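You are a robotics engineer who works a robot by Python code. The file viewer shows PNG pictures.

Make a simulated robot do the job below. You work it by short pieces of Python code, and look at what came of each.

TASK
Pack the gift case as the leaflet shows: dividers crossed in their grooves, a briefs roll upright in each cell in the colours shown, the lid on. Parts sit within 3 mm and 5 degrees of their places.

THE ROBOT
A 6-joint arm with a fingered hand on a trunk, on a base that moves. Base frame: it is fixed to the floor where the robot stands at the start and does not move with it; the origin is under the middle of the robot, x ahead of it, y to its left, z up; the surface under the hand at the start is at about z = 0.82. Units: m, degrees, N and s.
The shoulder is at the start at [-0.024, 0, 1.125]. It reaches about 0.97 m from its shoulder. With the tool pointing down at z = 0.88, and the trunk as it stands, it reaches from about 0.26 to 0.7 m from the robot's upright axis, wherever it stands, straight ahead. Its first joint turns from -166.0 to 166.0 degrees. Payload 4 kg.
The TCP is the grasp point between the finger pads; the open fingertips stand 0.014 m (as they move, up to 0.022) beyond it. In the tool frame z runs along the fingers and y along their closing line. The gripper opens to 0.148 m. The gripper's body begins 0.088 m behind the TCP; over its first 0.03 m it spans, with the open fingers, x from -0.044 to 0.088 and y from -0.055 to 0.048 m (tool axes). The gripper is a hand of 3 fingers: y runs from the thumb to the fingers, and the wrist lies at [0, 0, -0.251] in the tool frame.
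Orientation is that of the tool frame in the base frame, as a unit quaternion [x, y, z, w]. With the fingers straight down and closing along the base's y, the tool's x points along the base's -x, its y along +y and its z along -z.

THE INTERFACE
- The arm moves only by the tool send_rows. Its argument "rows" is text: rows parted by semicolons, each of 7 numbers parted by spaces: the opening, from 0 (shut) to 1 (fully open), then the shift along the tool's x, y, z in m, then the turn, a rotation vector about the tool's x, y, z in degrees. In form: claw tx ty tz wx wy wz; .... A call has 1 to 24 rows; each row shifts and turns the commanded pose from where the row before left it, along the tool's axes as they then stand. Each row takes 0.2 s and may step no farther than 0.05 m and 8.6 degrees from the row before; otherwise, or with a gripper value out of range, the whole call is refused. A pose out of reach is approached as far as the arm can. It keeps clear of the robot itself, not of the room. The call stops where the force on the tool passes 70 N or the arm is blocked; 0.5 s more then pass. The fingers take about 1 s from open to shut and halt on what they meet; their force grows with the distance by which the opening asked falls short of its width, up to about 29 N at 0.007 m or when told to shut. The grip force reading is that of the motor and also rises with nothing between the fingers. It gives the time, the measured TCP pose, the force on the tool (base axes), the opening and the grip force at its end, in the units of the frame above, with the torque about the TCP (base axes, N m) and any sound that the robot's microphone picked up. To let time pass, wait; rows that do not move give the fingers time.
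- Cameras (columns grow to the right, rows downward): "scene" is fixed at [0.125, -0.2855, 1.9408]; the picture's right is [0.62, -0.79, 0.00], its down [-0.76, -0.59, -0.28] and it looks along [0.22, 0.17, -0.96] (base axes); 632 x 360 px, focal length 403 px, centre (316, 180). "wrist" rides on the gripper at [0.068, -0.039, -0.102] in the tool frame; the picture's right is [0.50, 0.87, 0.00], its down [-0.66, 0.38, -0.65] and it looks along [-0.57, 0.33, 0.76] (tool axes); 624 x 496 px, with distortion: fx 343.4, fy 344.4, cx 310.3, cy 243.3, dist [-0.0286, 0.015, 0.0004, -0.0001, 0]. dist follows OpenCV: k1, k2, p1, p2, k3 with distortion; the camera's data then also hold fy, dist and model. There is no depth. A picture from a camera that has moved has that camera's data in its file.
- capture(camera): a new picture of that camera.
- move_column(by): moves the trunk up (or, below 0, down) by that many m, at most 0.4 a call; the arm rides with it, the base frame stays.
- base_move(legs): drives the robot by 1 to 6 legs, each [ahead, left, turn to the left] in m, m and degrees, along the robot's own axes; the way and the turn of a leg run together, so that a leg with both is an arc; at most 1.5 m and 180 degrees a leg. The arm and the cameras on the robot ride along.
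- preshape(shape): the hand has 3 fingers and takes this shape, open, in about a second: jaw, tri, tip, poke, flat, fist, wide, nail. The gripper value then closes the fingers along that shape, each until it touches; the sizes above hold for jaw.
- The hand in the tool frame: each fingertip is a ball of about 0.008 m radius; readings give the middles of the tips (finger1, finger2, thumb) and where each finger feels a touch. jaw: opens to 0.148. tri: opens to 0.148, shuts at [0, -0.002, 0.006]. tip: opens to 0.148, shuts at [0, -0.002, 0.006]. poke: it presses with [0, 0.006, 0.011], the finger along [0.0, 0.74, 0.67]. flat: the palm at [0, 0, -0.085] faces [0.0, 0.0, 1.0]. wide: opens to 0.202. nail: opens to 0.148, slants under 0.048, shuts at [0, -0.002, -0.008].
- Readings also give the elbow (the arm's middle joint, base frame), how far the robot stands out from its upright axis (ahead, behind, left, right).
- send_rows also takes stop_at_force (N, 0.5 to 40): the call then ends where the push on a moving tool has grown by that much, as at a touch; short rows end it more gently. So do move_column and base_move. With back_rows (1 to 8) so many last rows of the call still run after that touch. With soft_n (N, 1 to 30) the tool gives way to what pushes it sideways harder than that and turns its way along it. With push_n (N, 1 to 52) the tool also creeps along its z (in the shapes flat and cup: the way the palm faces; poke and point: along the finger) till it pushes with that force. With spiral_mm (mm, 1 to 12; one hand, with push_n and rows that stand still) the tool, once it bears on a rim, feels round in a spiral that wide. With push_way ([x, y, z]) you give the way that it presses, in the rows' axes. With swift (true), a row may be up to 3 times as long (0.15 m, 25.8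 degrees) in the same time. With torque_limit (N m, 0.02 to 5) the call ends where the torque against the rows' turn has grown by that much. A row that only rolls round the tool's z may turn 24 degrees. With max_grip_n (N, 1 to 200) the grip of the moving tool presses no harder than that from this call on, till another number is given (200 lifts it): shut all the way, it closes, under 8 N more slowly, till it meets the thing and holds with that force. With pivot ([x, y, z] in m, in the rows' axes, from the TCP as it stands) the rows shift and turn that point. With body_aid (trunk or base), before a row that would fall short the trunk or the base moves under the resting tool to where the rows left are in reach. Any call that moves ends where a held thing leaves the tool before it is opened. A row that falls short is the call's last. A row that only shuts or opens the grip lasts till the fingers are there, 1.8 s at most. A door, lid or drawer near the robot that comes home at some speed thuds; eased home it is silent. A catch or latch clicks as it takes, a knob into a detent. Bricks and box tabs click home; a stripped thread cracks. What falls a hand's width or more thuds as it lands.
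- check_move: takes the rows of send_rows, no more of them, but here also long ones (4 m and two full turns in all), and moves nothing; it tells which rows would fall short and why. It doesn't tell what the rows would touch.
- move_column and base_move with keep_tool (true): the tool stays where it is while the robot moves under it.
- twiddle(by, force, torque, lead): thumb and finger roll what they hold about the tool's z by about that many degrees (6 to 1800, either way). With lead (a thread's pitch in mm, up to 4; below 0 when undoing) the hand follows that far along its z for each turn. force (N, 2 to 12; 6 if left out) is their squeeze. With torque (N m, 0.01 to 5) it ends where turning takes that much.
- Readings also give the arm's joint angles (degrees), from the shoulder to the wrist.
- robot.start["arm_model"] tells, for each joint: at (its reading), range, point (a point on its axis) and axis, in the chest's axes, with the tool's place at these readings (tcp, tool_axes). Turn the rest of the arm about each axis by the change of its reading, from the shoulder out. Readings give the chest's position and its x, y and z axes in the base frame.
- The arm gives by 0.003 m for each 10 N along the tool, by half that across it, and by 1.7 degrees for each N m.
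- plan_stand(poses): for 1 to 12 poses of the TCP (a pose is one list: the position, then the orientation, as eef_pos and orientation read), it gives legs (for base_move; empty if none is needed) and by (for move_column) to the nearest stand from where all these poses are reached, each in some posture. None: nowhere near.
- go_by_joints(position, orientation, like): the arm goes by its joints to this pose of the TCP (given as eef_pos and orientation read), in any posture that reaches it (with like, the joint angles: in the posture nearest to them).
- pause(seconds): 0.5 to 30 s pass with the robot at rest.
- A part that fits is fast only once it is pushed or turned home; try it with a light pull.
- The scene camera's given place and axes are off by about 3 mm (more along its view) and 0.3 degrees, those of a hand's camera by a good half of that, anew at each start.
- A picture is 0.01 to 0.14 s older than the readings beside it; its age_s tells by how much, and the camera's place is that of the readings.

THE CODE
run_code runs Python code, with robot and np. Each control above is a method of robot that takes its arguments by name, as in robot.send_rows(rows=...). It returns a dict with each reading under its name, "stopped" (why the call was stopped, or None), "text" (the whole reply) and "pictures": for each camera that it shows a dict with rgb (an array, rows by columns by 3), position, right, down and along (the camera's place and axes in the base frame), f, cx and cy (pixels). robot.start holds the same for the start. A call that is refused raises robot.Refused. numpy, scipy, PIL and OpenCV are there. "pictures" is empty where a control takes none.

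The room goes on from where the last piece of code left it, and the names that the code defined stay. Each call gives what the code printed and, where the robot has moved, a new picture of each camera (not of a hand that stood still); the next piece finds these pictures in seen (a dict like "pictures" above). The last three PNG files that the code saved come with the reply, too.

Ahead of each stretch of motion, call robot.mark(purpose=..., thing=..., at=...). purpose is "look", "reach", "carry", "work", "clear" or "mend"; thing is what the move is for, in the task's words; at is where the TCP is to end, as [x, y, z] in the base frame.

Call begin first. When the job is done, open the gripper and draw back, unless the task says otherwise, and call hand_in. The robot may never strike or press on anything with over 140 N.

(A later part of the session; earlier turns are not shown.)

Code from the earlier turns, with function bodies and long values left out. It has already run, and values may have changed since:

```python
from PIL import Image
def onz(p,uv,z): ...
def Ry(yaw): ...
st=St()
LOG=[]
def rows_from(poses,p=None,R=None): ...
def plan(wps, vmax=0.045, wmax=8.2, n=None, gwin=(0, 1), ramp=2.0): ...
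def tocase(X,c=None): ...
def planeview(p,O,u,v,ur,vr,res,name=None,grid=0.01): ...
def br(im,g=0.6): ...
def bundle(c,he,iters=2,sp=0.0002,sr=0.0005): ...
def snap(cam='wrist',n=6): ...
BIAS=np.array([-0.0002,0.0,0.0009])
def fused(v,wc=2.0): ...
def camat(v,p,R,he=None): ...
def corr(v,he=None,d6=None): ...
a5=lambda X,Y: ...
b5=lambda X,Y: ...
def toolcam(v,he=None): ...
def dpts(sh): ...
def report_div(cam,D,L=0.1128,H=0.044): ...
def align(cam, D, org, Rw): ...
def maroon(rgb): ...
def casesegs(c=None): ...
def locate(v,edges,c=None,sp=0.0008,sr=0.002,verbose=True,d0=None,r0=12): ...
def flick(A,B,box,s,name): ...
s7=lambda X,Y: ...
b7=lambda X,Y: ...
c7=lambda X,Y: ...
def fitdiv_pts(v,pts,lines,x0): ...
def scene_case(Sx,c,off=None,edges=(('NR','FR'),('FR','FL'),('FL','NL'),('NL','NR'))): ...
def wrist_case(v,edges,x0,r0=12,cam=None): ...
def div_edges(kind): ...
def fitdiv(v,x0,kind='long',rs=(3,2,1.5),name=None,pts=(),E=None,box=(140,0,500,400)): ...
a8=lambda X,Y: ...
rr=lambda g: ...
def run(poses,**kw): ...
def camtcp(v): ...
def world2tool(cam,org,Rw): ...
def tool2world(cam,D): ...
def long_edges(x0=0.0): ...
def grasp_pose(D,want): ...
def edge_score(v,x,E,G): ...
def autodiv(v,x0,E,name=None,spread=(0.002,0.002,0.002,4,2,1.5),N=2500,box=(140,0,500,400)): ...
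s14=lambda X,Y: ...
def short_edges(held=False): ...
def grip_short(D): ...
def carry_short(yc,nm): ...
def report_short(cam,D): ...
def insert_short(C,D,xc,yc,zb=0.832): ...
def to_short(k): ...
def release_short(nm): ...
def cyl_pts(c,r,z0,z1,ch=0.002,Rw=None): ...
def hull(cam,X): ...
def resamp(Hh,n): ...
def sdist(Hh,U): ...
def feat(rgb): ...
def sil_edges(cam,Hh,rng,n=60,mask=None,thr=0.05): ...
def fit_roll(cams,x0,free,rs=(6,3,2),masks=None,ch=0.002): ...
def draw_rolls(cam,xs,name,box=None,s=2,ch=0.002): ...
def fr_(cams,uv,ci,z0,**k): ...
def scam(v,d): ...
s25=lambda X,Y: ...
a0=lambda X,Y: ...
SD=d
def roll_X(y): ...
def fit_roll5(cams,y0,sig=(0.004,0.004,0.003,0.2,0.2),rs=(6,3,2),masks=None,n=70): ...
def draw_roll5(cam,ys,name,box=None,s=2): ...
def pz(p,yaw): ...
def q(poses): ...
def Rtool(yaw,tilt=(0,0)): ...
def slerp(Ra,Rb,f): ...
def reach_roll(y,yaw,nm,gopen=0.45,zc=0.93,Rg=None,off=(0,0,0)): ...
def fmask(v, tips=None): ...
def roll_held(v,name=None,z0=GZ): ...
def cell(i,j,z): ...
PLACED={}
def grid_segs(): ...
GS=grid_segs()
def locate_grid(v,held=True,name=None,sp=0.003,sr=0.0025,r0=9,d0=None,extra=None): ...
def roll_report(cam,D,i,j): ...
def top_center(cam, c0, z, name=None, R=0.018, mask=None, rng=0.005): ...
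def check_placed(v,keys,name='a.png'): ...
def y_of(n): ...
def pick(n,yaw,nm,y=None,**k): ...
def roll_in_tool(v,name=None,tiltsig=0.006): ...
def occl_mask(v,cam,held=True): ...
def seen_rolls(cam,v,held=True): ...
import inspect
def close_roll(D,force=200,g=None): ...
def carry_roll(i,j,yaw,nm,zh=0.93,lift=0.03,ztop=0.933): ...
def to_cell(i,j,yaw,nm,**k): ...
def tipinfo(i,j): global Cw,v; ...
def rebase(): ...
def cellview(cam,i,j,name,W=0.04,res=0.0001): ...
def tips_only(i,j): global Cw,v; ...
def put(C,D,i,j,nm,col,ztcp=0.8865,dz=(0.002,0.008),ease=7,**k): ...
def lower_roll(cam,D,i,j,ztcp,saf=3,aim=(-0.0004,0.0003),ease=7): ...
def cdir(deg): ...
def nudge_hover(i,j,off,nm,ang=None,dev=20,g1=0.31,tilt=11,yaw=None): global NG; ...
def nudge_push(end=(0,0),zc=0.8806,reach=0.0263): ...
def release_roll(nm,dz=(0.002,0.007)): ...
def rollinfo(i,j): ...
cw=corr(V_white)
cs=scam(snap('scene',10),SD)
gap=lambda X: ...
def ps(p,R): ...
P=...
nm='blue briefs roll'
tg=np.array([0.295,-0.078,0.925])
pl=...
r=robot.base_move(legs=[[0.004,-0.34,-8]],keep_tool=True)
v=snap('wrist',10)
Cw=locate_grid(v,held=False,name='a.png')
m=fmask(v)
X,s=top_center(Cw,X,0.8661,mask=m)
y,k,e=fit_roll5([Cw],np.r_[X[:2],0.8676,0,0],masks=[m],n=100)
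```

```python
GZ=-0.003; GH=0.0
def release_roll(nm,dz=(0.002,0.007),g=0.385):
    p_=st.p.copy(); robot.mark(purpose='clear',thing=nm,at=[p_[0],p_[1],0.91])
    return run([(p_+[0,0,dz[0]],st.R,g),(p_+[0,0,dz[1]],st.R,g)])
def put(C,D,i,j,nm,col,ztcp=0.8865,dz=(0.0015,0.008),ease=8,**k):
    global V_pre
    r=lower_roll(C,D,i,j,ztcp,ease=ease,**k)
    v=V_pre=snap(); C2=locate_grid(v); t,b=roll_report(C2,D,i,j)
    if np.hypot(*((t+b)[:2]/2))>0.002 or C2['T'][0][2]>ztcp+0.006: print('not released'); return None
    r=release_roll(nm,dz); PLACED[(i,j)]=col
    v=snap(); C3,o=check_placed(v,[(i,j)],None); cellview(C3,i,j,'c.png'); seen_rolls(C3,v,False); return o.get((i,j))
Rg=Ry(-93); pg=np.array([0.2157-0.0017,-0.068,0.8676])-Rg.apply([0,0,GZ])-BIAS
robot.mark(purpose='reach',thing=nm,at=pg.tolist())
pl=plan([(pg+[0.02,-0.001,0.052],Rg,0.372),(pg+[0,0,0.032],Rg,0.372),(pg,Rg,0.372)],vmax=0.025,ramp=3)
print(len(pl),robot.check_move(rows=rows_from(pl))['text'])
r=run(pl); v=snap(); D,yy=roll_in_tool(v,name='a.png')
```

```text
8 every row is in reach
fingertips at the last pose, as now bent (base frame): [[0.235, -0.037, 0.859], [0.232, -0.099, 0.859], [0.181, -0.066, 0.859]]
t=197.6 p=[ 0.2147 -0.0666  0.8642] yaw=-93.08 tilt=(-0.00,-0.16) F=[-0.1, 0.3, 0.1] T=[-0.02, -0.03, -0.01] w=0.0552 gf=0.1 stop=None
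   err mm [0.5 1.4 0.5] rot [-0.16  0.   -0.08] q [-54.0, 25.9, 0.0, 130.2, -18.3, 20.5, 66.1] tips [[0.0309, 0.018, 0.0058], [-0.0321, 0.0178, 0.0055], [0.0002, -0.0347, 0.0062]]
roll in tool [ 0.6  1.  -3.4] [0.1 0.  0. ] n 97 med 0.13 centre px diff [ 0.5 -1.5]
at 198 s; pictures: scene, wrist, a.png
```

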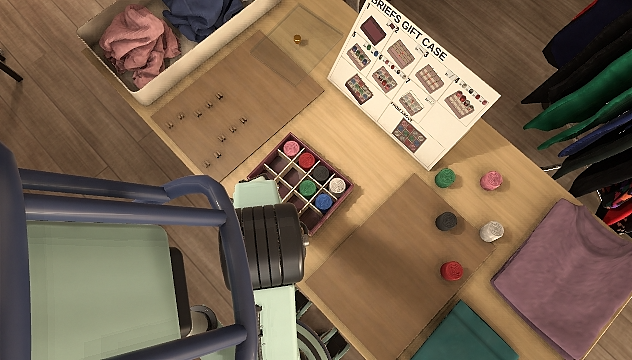

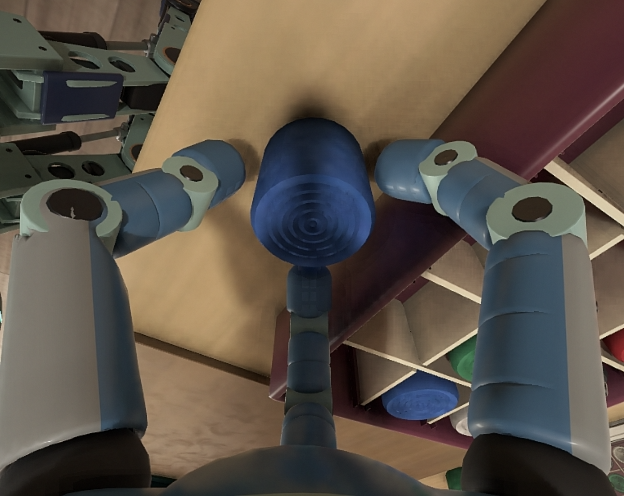

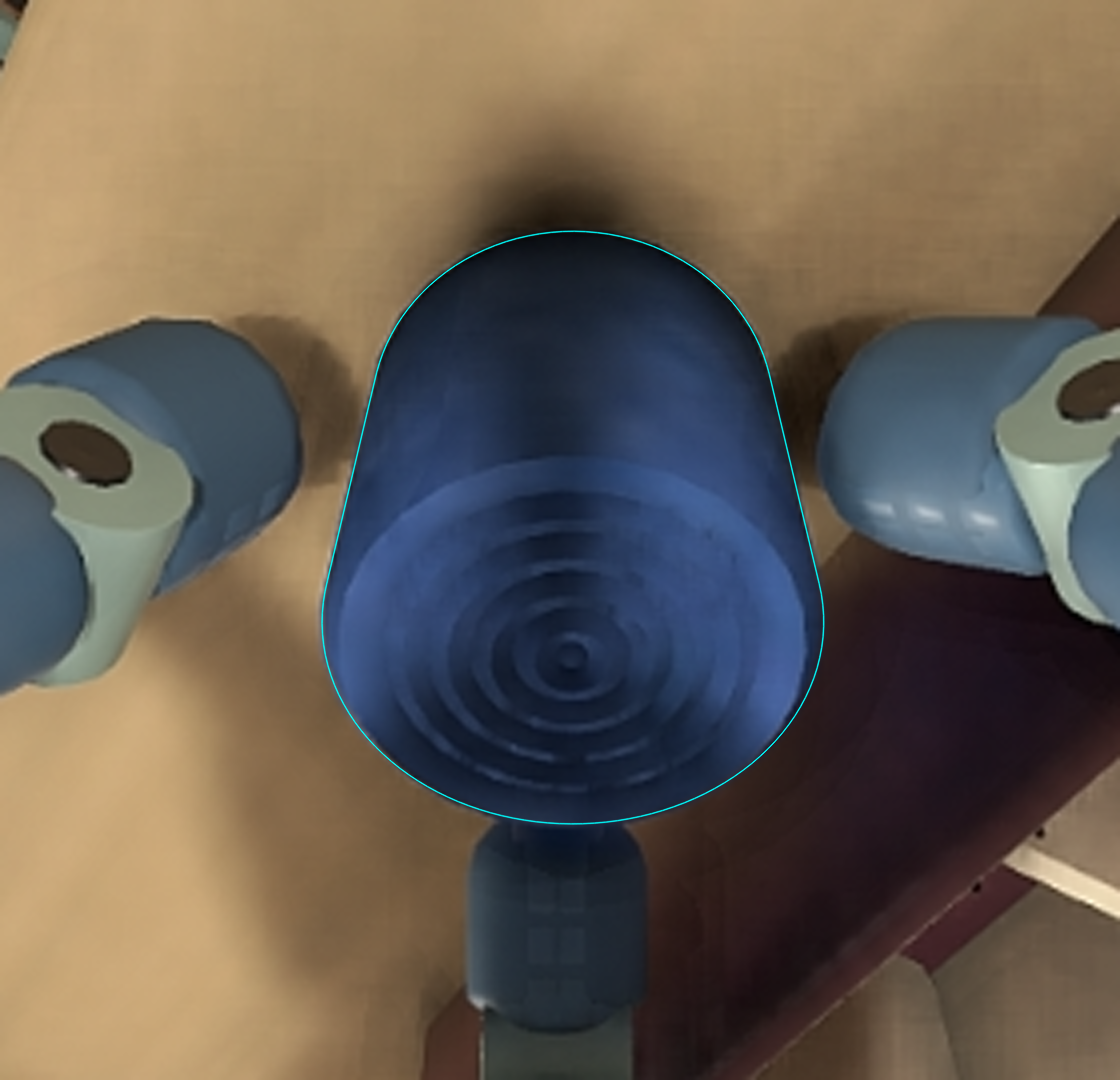

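```python
def close_roll(D,force=200,g=None):
    g=GH if g is None else g
    pg=st.p+st.R.apply(D[:3]-[0,0,GZ])
    r=run(([(pg,st.R,0.39)] if st.g>0.4 else [])+[(pg,st.R,g)],max_grip_n=force)
    tch=[l for l in r['text'].split('\n') if l.startswith('touch')]
    return bool(tch) and tch[0].count('[')==4 and 0.036<r['width']<0.05
ok=close_roll(D*[0.5,0.5,1,1,1,1],20); print(ok)
if ok:
    res=to_cell(0,1.5,-123,nm,zh=0.931,ztop=0.936,lift=0.058)
    if res: v,D,C=res
```

```text
t=198.7 p=[ 0.2157 -0.0667  0.8648] yaw=-93.08 tilt=(-0.00,-0.16) F=[1.0, 0.4, 0.3] T=[0.0, 0.0, -0.02] w=0.0425 gf=20.5 stop=None
   err mm [1.  1.  0.7] rot [-0.16  0.   -0.08] q [-53.9, 26.0, 0.0, 130.0, -18.2, 20.5, 66.0] tips [[0.0242, 0.015, 0.0052], [-0.0238, 0.0139, 0.0046], [0.0003, -0.0283, 0.0059]]
    touch: [[0.021, 0.012, 0.0054], [-0.02, 0.011, 0.0051], [0.001, -0.0231, 0.005]]
True
t=201.2 p=[0.35   0.0136 0.9332] yaw=-123.03 tilt=(-0.26,-0.01) F=[1.0, -0.2, -0.8] T=[0.02, 0.0, -0.04] w=0.0426 gf=20.2 stop=None
   err mm [ 1.1 -0.5  2.2] rot [-0.01  0.26 -0.03] q [-50.2, 32.3, 0.0, 97.7, -8.0, 45.6, 80.8] tips [[0.0242, 0.015, 0.0052], [-0.0238, 0.0139, 0.0046], [-0.0001, -0.0289, 0.0039]]
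    touch: [[0.0207, 0.0122, 0.0052], [-0.0201, 0.0115, 0.0058], [0.0014, -0.0234, 0.0047]]
held roll top [ 0.3  0.7 -4.1] tilt [ 0.4 -0. ] bottom [ 0.3  0.4 42.9] n 81 med 0.25
grid d [1.5 0.9 1.8] [-0.16 -0.12  0.12] n 100 med 0.13 sd [0.17 0.27 0.3 ]
vs cell: top [  2.7   0.8 938.4] bottom [  2.3   0.8 891.4] tcp [  1.9   0.9 934.2]
   (1, 1.5) pink off [-0.6 -1.5] score 0.48 slope [ 0.33 -0.49]
   (1, 0.5) red off [ 1.4 -1.5] score 0.60 slope [ 0.35 -0.84]
at 201 s; pictures: scene, wrist, a.png, b.png
```

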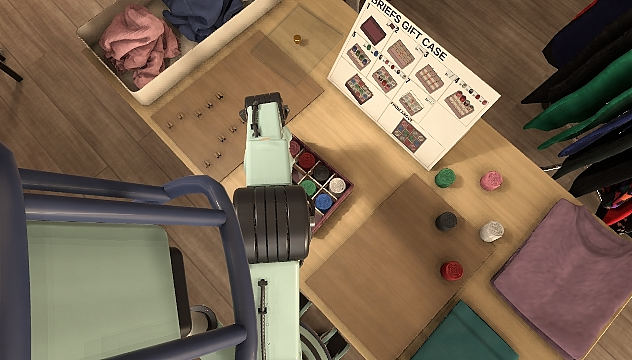

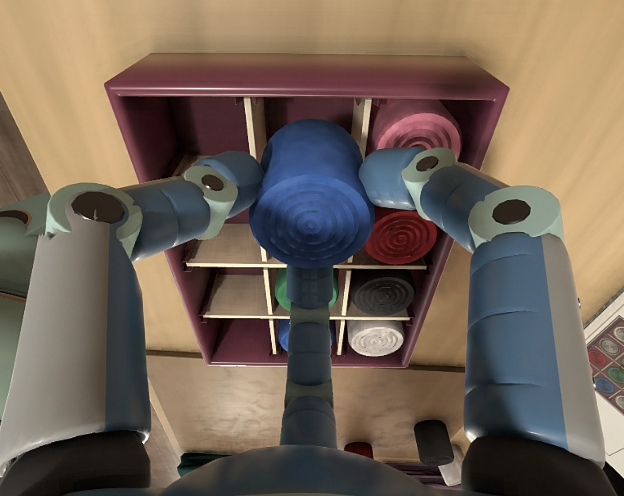

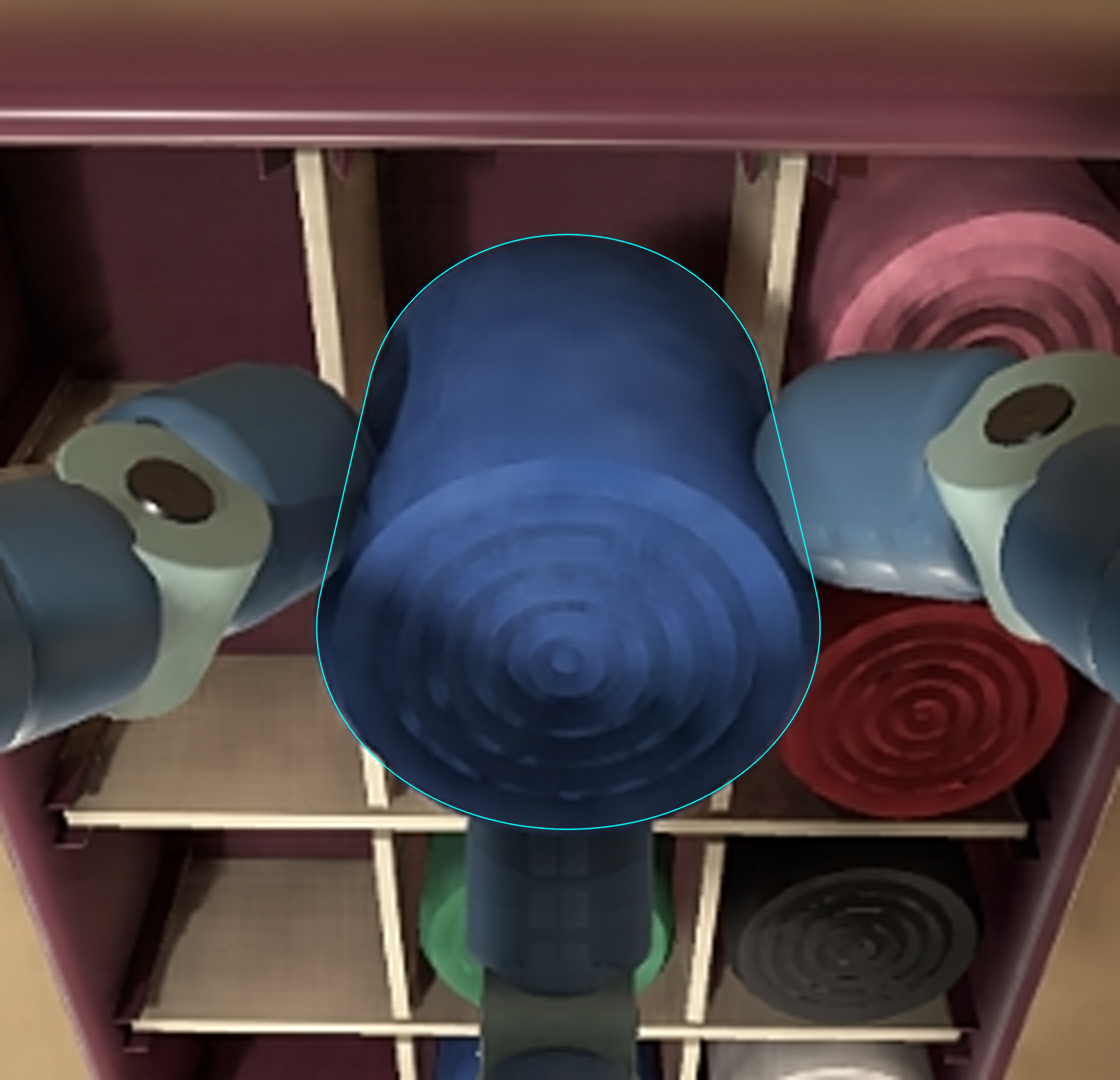

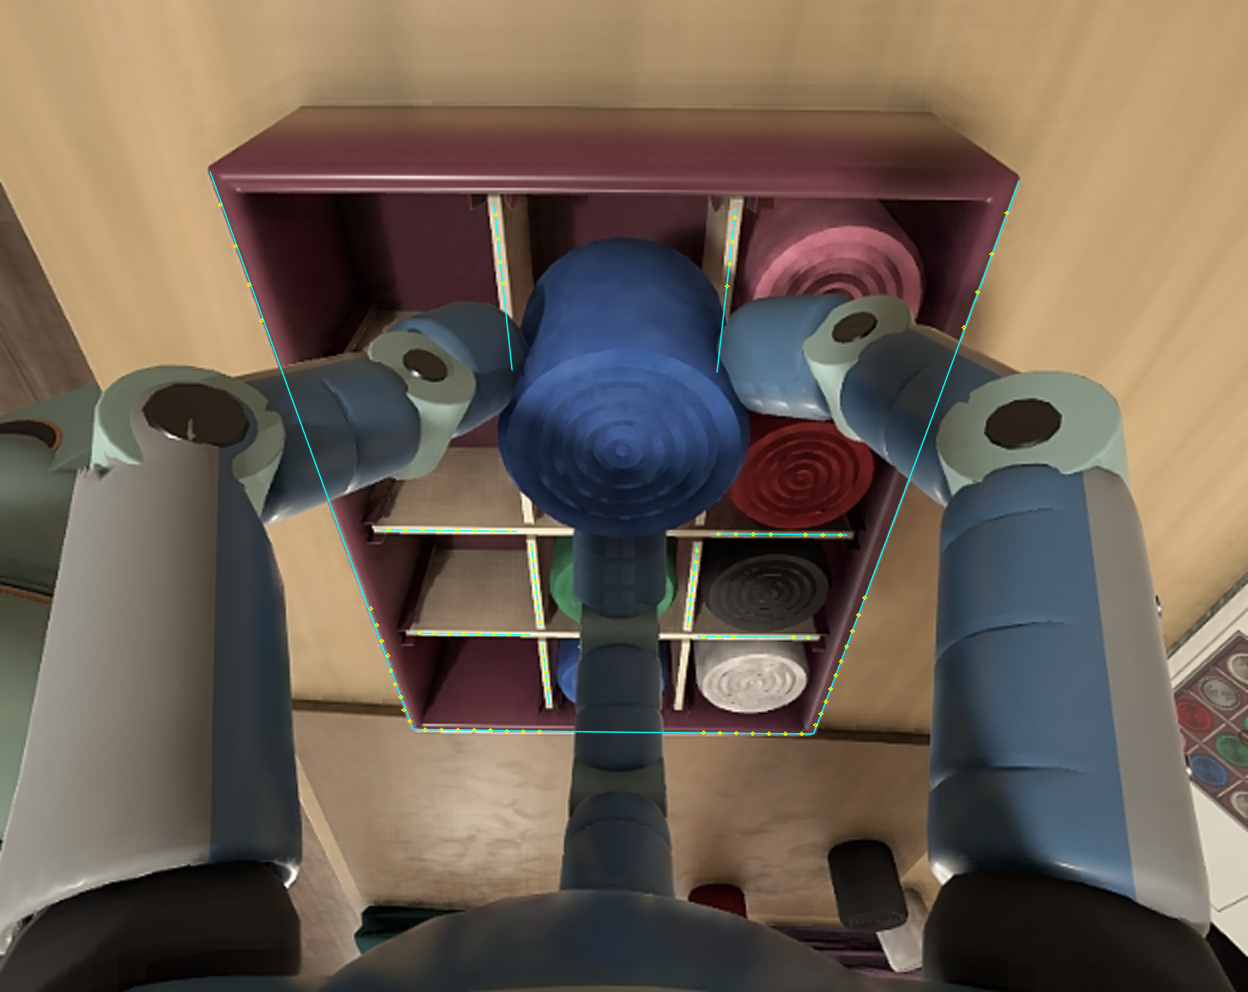

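```python
print(put(C,D,0,1.5,nm,'blue',ztcp=0.8865,aim=(0,-0.0002)))
```

```text
t=203.6 p=[0.3486 0.0146 0.8842] yaw=-122.87 tilt=(-0.10,-0.05) F=[-0.7, 1.0, -0.1] T=[-0.01, 0.01, 0.02] w=0.0421 gf=7.7 stop=None
   err mm [2.3 1.3 0.9] rot [-0.05  0.1   0.13] q [-49.8, 36.8, 0.0, 99.0, -9.0, 39.7, 81.6] tips [[0.0263, 0.0145, 0.0063], [-0.0233, 0.0132, 0.0066], [0.0001, -0.0296, 0.0059]]
    touch: [[0.0211, 0.0109, 0.0064], [-0.0199, 0.0115, 0.0056], [0.001, -0.0237, 0.0059]]
grid d [1.8 0.1 1.6] [-0.02 -0.03  0.03] n 83 med 0.13 sd [0.16 0.24 0.24]
vs cell: top [  0.9  -0.5 890.1] bottom [  0.5  -0.4 843.1] tcp [  0.1  -0.4 885.9]
t=204.5 p=[0.3492 0.0133 0.8935] yaw=-122.87 tilt=(-0.10,-0.05) F=[0.3, -0.5, 0.1] T=[-0.03, 0.02, 0.0] w=0.0549 gf=0.2 stop=None
   err mm [2.9 0.  2.2] rot [-0.05  0.1   0.13] q [-49.8, 35.9, 0.0, 99.3, -8.9, 40.4, 81.5] tips [[0.0315, 0.0177, 0.006], [-0.0312, 0.0174, 0.0063], [-0.0001, -0.036, 0.0061]]
grid d [ 0.8 -0.2  0.9] [-0.04 -0.07  0.09] n 116 med 0.12 sd [0.1  0.19 0.24]
(0, 1.5) blue off mm [-0.7  2.1] score 0.50
   (1, 0.5) red off [ 1.3 -1.2] score 0.57 slope [ 0.48 -1.1 ]
   (1, -0.5) dark off [ 0.3 -0.1] score 0.47 slope [ 0.48 -1.56]
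   (0, 1.5) blue off [-0.7  2.1] score 0.50 slope [ 0.   -0.61]
[-0.7  2.1]
at 205 s; pictures: scene, wrist, c.png
```

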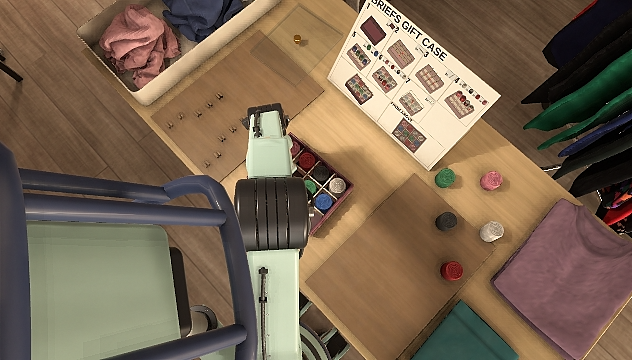

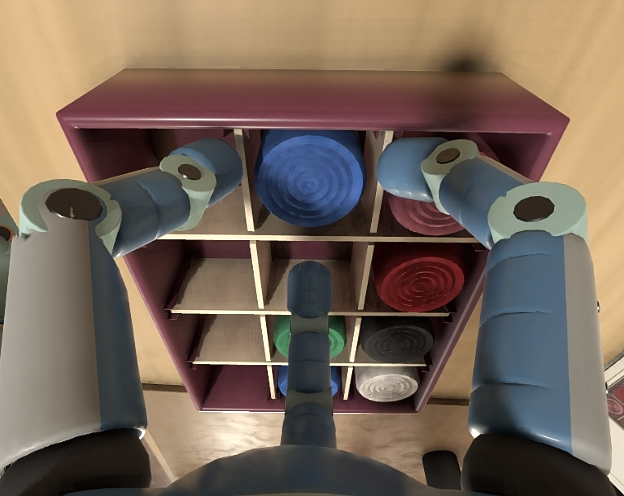

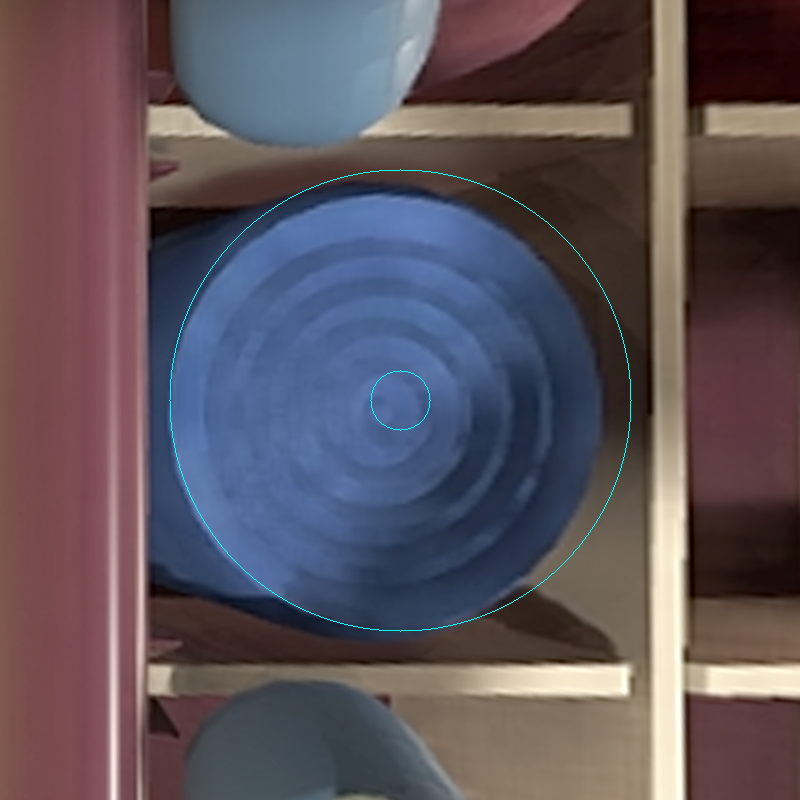

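```python
nm='green briefs roll'
res=pick('greenF',-40,nm,zc=0.925,off=(-0.001,0,0),gopen=0.44)
if res: v,D=res
```

```text
t=208.2 p=[ 0.6119 -0.3802  0.8651] yaw=-39.99 tilt=(0.11,-0.04) F=[-0.2, -0.2, -1.1] T=[0.03, -0.03, 0.02] w=0.0632 gf=0.0 stop=None
   err mm [2.  1.6 1.4] rot [-0.04 -0.11  0.01] q [-3.8, 53.6, 0.0, 61.8, -0.6, 56.8, -53.5] tips [[0.035, 0.0202, 0.0062], [-0.0358, 0.0194, 0.0061], [0.0, -0.0403, 0.0061]]
roll in tool [ 1.3 -3.4 -2.8] [ 0.2 -0.   0. ] n 105 med 0.24 centre px diff [-0.3  2.6]
at 208 s; pictures: scene, wrist, a.png
```

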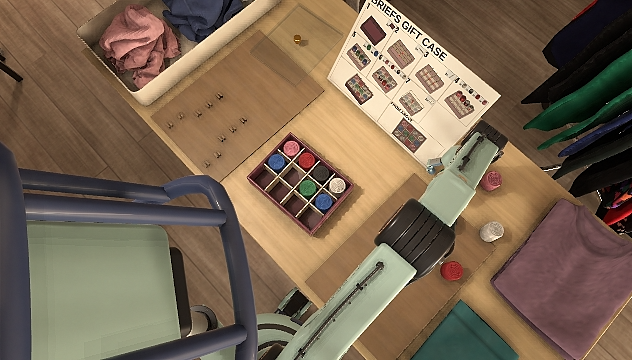

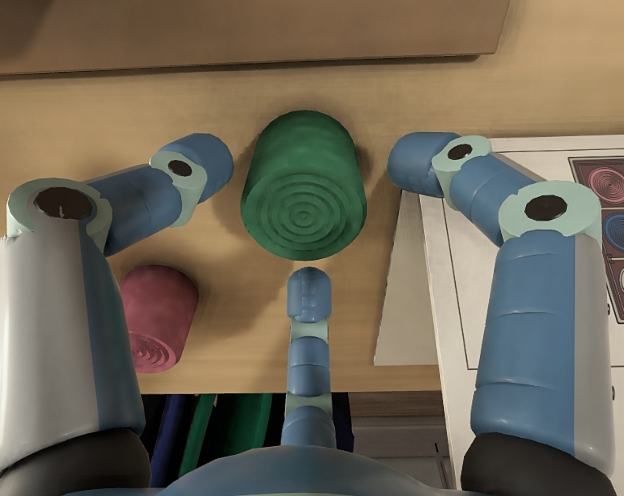

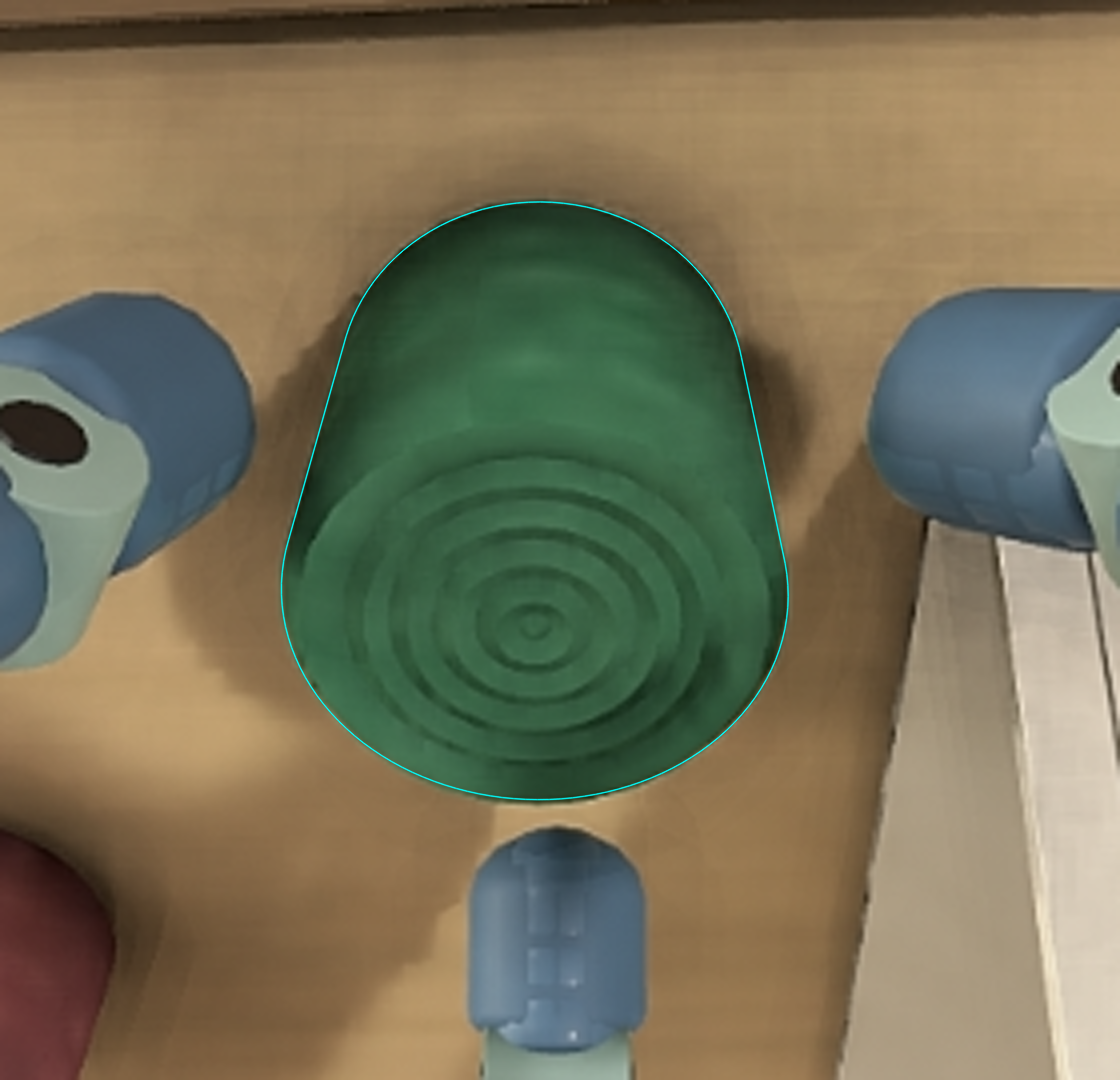

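```python
V_green=v
ok=close_roll(D*[0.8,0.8,1,1,1,1],20); print(ok)
if ok:
    res=to_cell(0,0.5,-93,nm,zh=0.930,ztop=0.934,lift=0.04)
    if res: v,D,C=res
```

```text
t=209.6 p=[ 0.6089 -0.3819  0.8634] yaw=-40.13 tilt=(0.25,0.03) F=[0.6, -0.6, 0.4] T=[-0.01, 0.02, -0.02] w=0.0425 gf=20.0 stop=None
   err mm [ 1.6  1.3 -0.1] rot [ 0.03 -0.25 -0.13] q [-3.7, 53.1, 0.0, 63.0, -0.6, 56.1, -53.6] tips [[0.0254, 0.0151, 0.0045], [-0.0236, 0.0134, 0.005], [-0.0005, -0.0267, 0.0045]]
    touch: [[0.0205, 0.0122, 0.0055], [-0.0197, 0.0116, 0.0049], [0.0005, -0.0217, 0.0051]]
True
t=213.4 p=[ 0.347  -0.0423  0.9303] yaw=-93.08 tilt=(-0.16,0.00) F=[-0.1, 0.5, 0.0] T=[0.02, -0.03, -0.02] w=0.0420 gf=19.9 stop=None
   err mm [1.3 0.5 0.3] rot [ 0.    0.16 -0.08] q [-45.5, 27.6, 0.0, 106.4, -8.2, 41.1, 46.7] tips [[0.0254, 0.0151, 0.0045], [-0.0236, 0.0134, 0.005], [-0.0005, -0.0267, 0.0045]]
    touch: [[0.0204, 0.0131, 0.0047], [-0.0197, 0.0118, 0.0055], [-0.0003, -0.0214, 0.0049]]
held roll top [ 0.   1.1 -4.5] tilt [0.5 0. ] bottom [ 0.   0.8 42.5] n 80 med 0.25
grid d [1.  1.5 1.7] [ 0.02 -0.16  0.09] n 80 med 0.10 sd [0.16 0.1  0.2 ]
vs cell: top [  2.6   1.7 937. ] bottom [  2.3   1.7 890. ] tcp [  1.5   1.7 932.4]
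   (1, 1.5) pink off [-0.5 -1.7] score 0.61 slope [ 0.58 -0.08]
   (0, 1.5) blue off [-0.8  2.3] score 0.61 slope [ 0.23 -0.06]
at 213 s; pictures: scene, wrist, a.png, b.png
```

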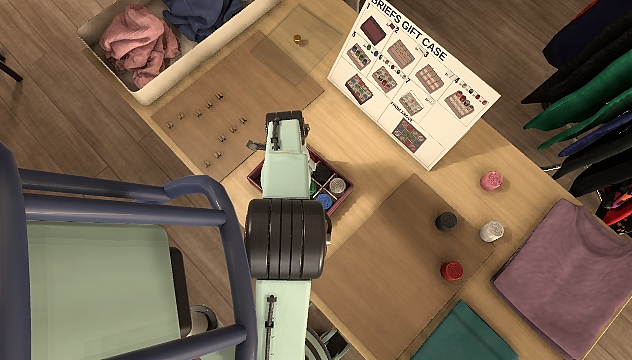

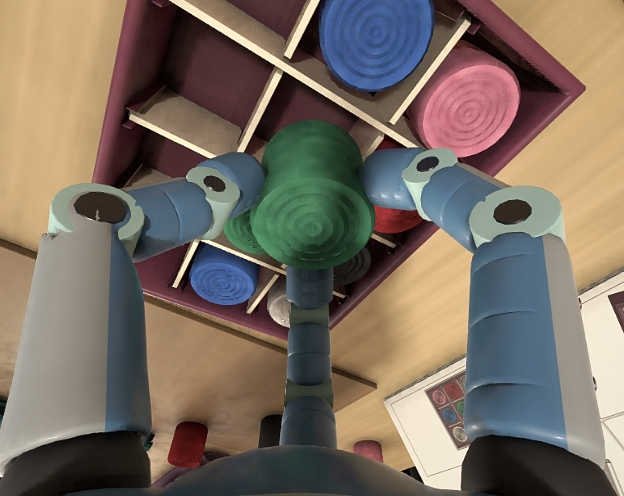

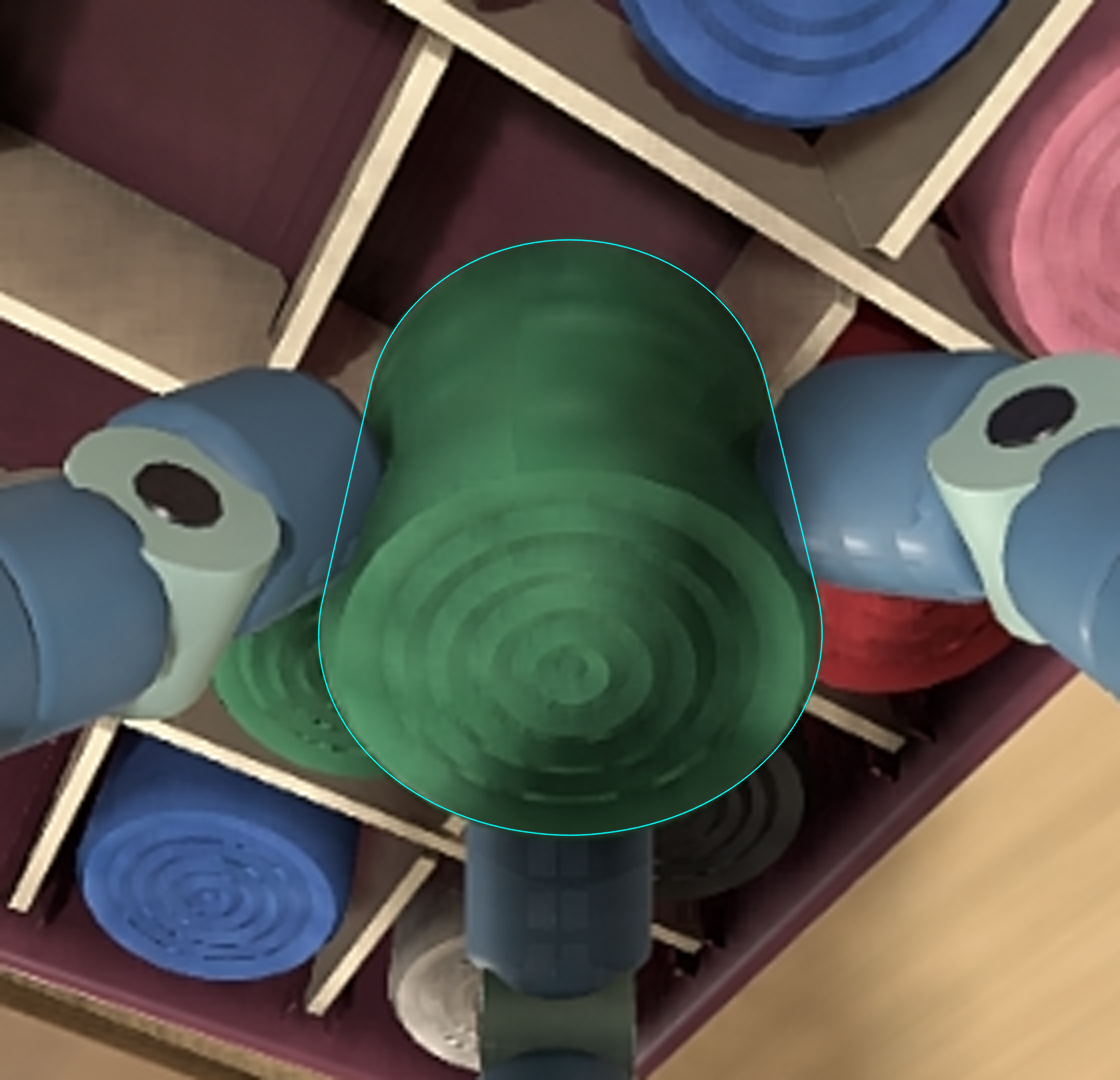

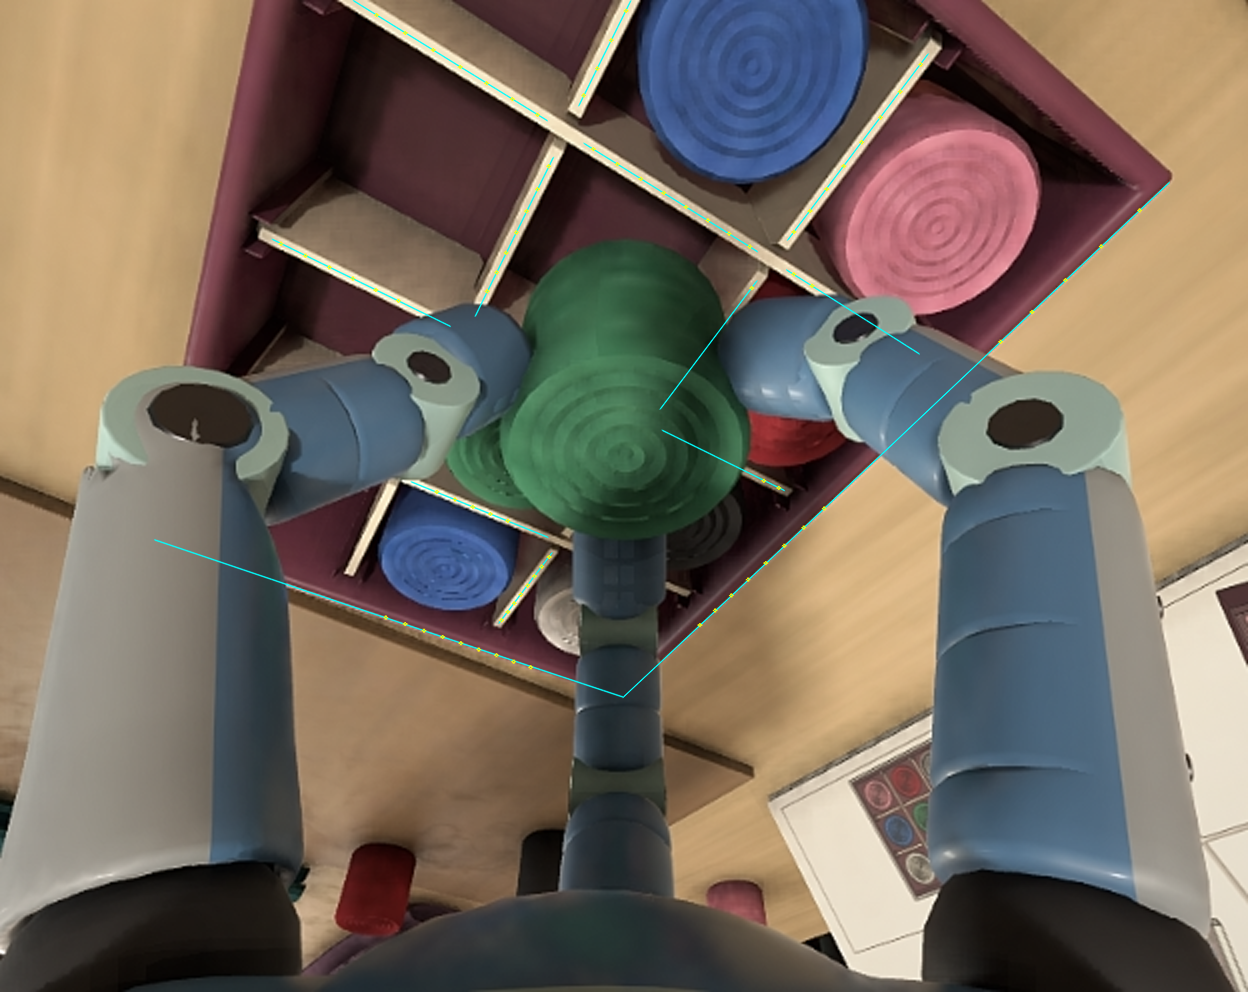

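```python
print(put(C,D,0,0.5,nm,'green',ztcp=0.8862,aim=(-0.0003,-0.0003)))
```

```text
t=215.9 p=[ 0.3439 -0.0438  0.8833] yaw=-92.92 tilt=(-0.25,-0.07) F=[1.9, -0.5, 0.2] T=[-0.02, -0.01, 0.0] w=0.0425 gf=8.1 stop=None
   err mm [ 1.1  0.8 -0.5] rot [-0.07  0.25  0.08] q [-45.0, 32.2, 0.0, 107.9, -9.2, 35.0, 47.5] tips [[0.0253, 0.0165, 0.0052], [-0.0254, 0.0148, 0.0056], [-0.0002, -0.027, 0.0058]]
    touch: [[0.0201, 0.014, 0.0054], [-0.0213, 0.0125, 0.0056], [-0.0002, -0.0221, 0.0061]]
grid d [1.  0.  0.9] [-0.05 -0.42  0.06] n 78 med 0.19 sd [0.1  0.08 0.09]
vs cell: top [ -0.3  -1.8 889.9] bottom [ -0.5  -1.8 842.9] tcp [ -1.4  -1.8 885.4]
t=216.7 p=[ 0.3451 -0.044   0.893 ] yaw=-92.92 tilt=(-0.16,0.00) F=[-0.2, -0.2, 0.4] T=[0.02, -0.03, -0.01] w=0.0557 gf=0.1 stop=None
   err mm [2.3 0.6 1.2] rot [0.   0.16 0.08] q [-45.0, 31.3, 0.0, 107.9, -9.0, 35.8, 47.3] tips [[0.0302, 0.0187, 0.0054], [-0.0301, 0.0183, 0.0061], [0.0003, -0.0353, 0.0062]]
grid d [0.4 0.1 0.5] [-0.08 -0.54  0.1 ] n 102 med 0.14 sd [0.08 0.09 0.15]
(0, 0.5) green off mm [ 3.7 -2.3] score 0.43
   (1, 1.5) pink off [-0.6 -2.1] score 0.57 slope [ 0.8  -0.09]
   (1, 0.5) red off [ 1.7 -2. ] score 0.54 slope [ 0.82 -0.56]
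   (1, -0.5) dark off [-0.8  0.1] score 0.54 slope [ 0.8  -1.01]
   (0, -1.5) blue off [-0.6 -1.1] score 0.46 slope [ 0.33 -1.49]
   (0, -0.5) green off [-0.1  0.7] score 0.55 slope [ 0.34 -1.  ]
   (0, 1.5) blue off [-1.6  2.2] score 0.64 slope [ 0.32 -0.05]
   (0, 0.5) green off [ 3.7 -2.3] score 0.43 slope [ 0.37 -0.56]
[ 3.7 -2.3]
at 217 s; pictures: scene, wrist, c.png
```

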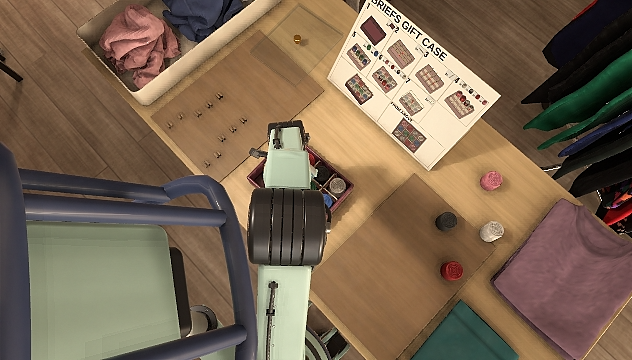

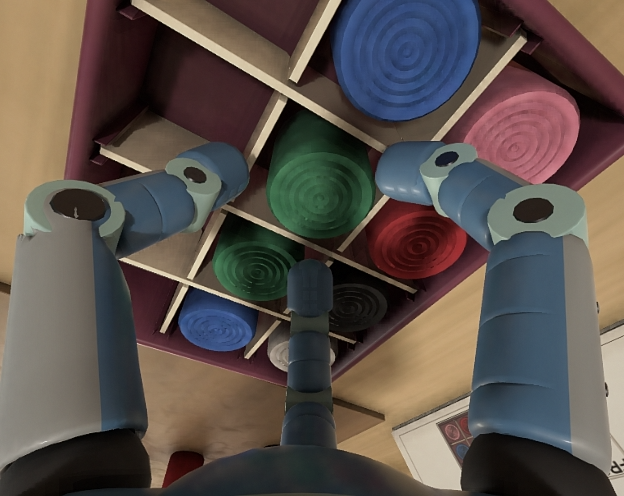

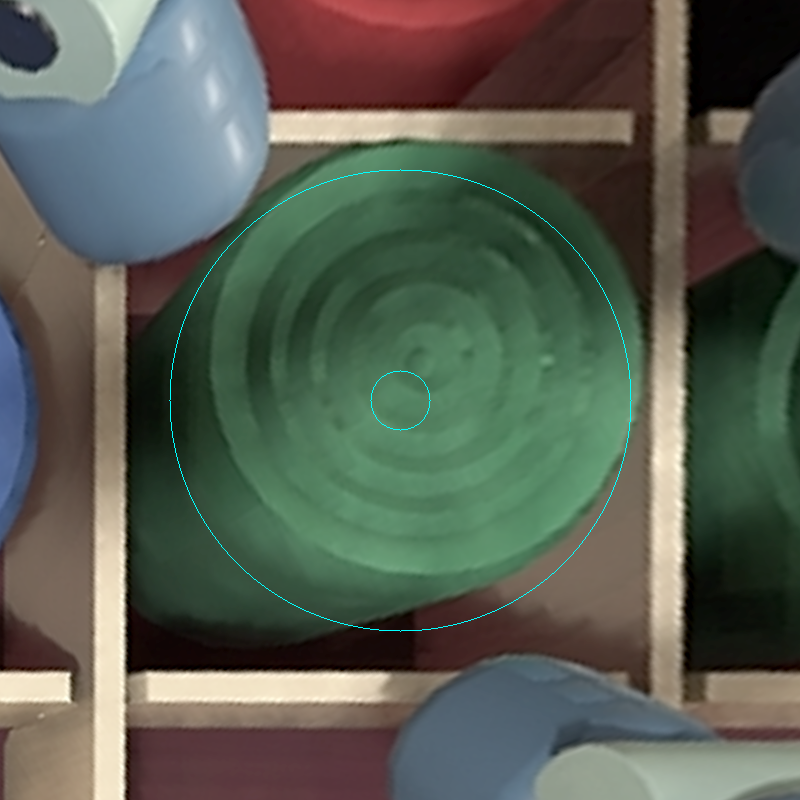

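```python
r=nudge_hover(0,0.5,(3.7,-2.3),nm,ang=-37,dev=20)
```

```text
grid d [0.4 0.1 0.5] [-0.07 -0.54  0.11] n 102 med 0.14 sd [0.08 0.09 0.15]
finger 1 yaw -90.22074484854154 ang -37
t=217.8 p=[ 0.3601 -0.0396  0.8968] yaw=-90.46 tilt=(-5.40,9.59) F=[0.2, 0.1, 0.6] T=[-0.01, 0.0, 0.01] w=0.0453 gf=0.2 stop=None
   err mm [1.4 0.2 0.6] rot [ 0.13 -0.06  0.21] q [-38.9, 32.0, 0.0, 105.4, 10.5, 36.9, 22.5] tips [[0.0262, 0.0154, 0.0051], [-0.0259, 0.0153, 0.0059], [-0.0001, -0.0305, 0.0059]]
grid d [0.2 0.3 1. ] [-0.02 -0.67  0.2 ] n 101 med 0.13 sd [0.09 0.07 0.09]
[[ 26.8  31.8 896.1]
 [ 29.3 -19.3 886.7]
 [-17.6   3.  894.7]]
at 218 s; pictures: scene, wrist
```

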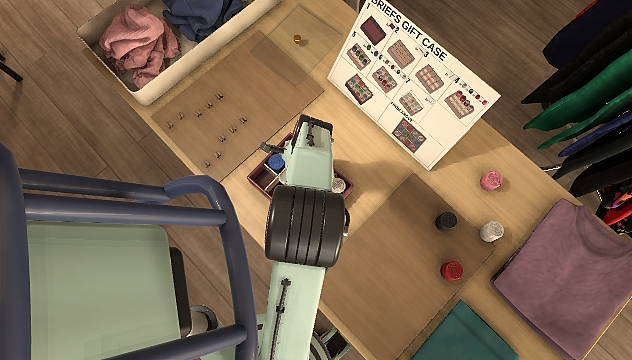

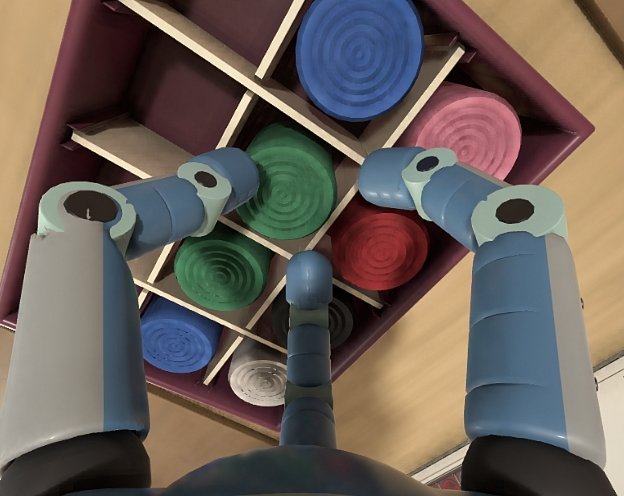

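```python
print(GS[:3],len(GS))
v=snap('wrist',12); Cw=locate_grid(v,held=False,name='a.png',sr=0.0012)
```

```text
[(array([-0.0285, -0.108 ,  0.8715]), array([-0.0285, -0.063 ,  0.8715]), array([1., 0., 0.])), (array([-0.0285, -0.051 ,  0.8715]), array([-0.0285, -0.006 ,  0.8715]), array([1., 0., 0.])), (array([-0.0285,  0.006 ,  0.8715]), array([-0.0285,  0.051 ,  0.8715]), array([1., 0., 0.]))] 17
grid d [0.2 0.3 1. ] [-0.01 -0.68  0.21] n 101 med 0.14 sd [0.09 0.07 0.09]
at 218 s; pictures: a.png
```

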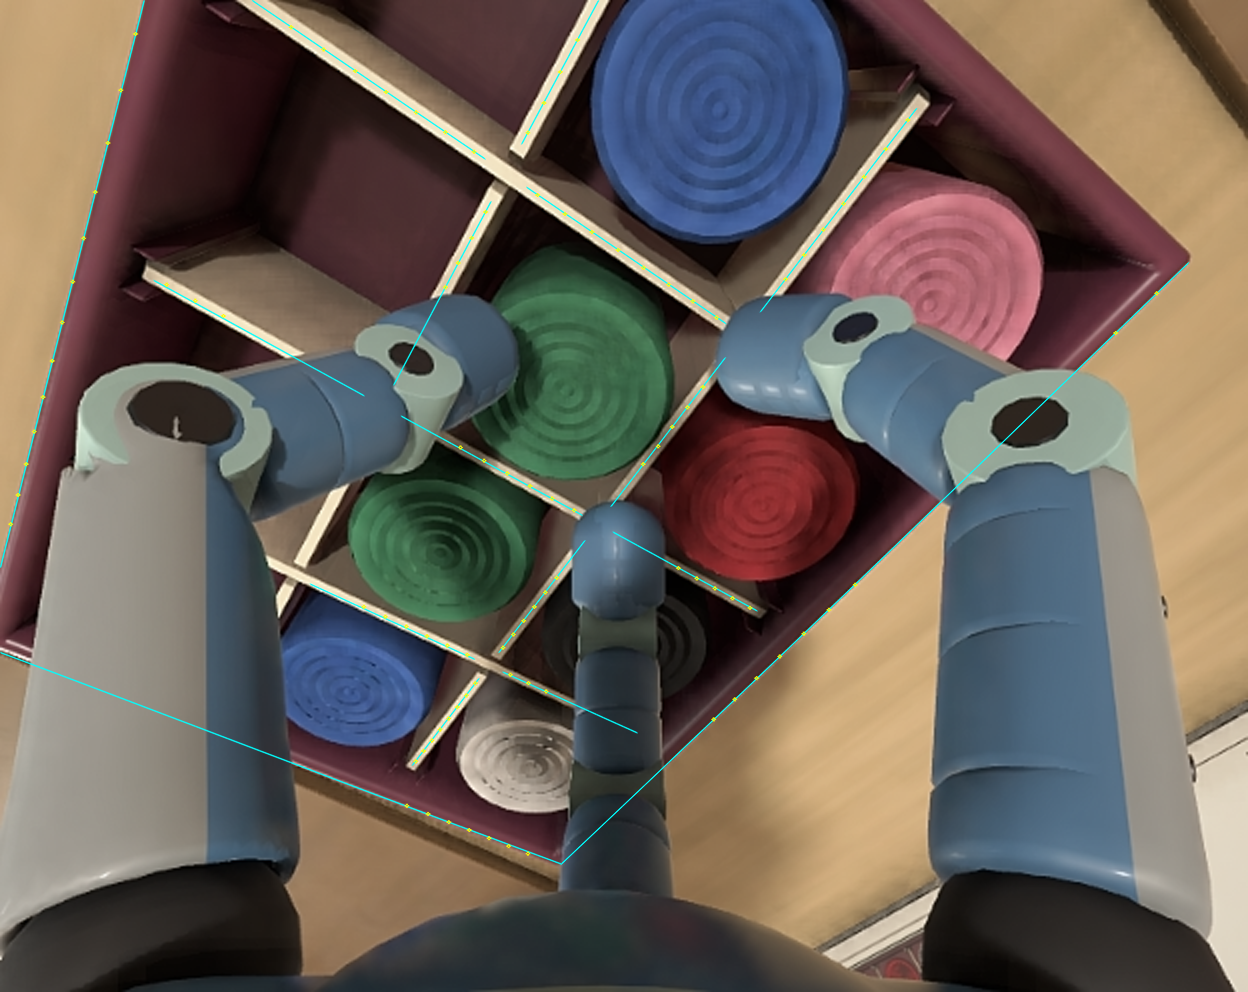

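```python
cu=corr(v); cp=corr(V_pre)
def ov(cam,cen,W,H,z,res=0.0004): return br(planeview(cam,np.r_[cen,z],-np.array([0,1.,0]),np.array([1.,0,0]),(-W,W),(-H,H),res,grid=0),0.8)
cs=scam(snap('scene',10),SD)
cen=[0.45,-0.1]
A=[ov(c_,cen,0.28,0.25,0.8206,0.0007) for c_ in (C,cp,cu,Cw)]
for a_ in A:
    for xx in range(0,a_.shape[1],100): a_[:,xx]=(0,255,255)
    for yy in range(0,a_.shape[0],100): a_[yy,:]=(0,255,255)
Image.fromarray(np.vstack([np.hstack(A[:2]),np.hstack(A[2:])])).save('a.png')
```

```text
at 218 s; pictures: a.png
```

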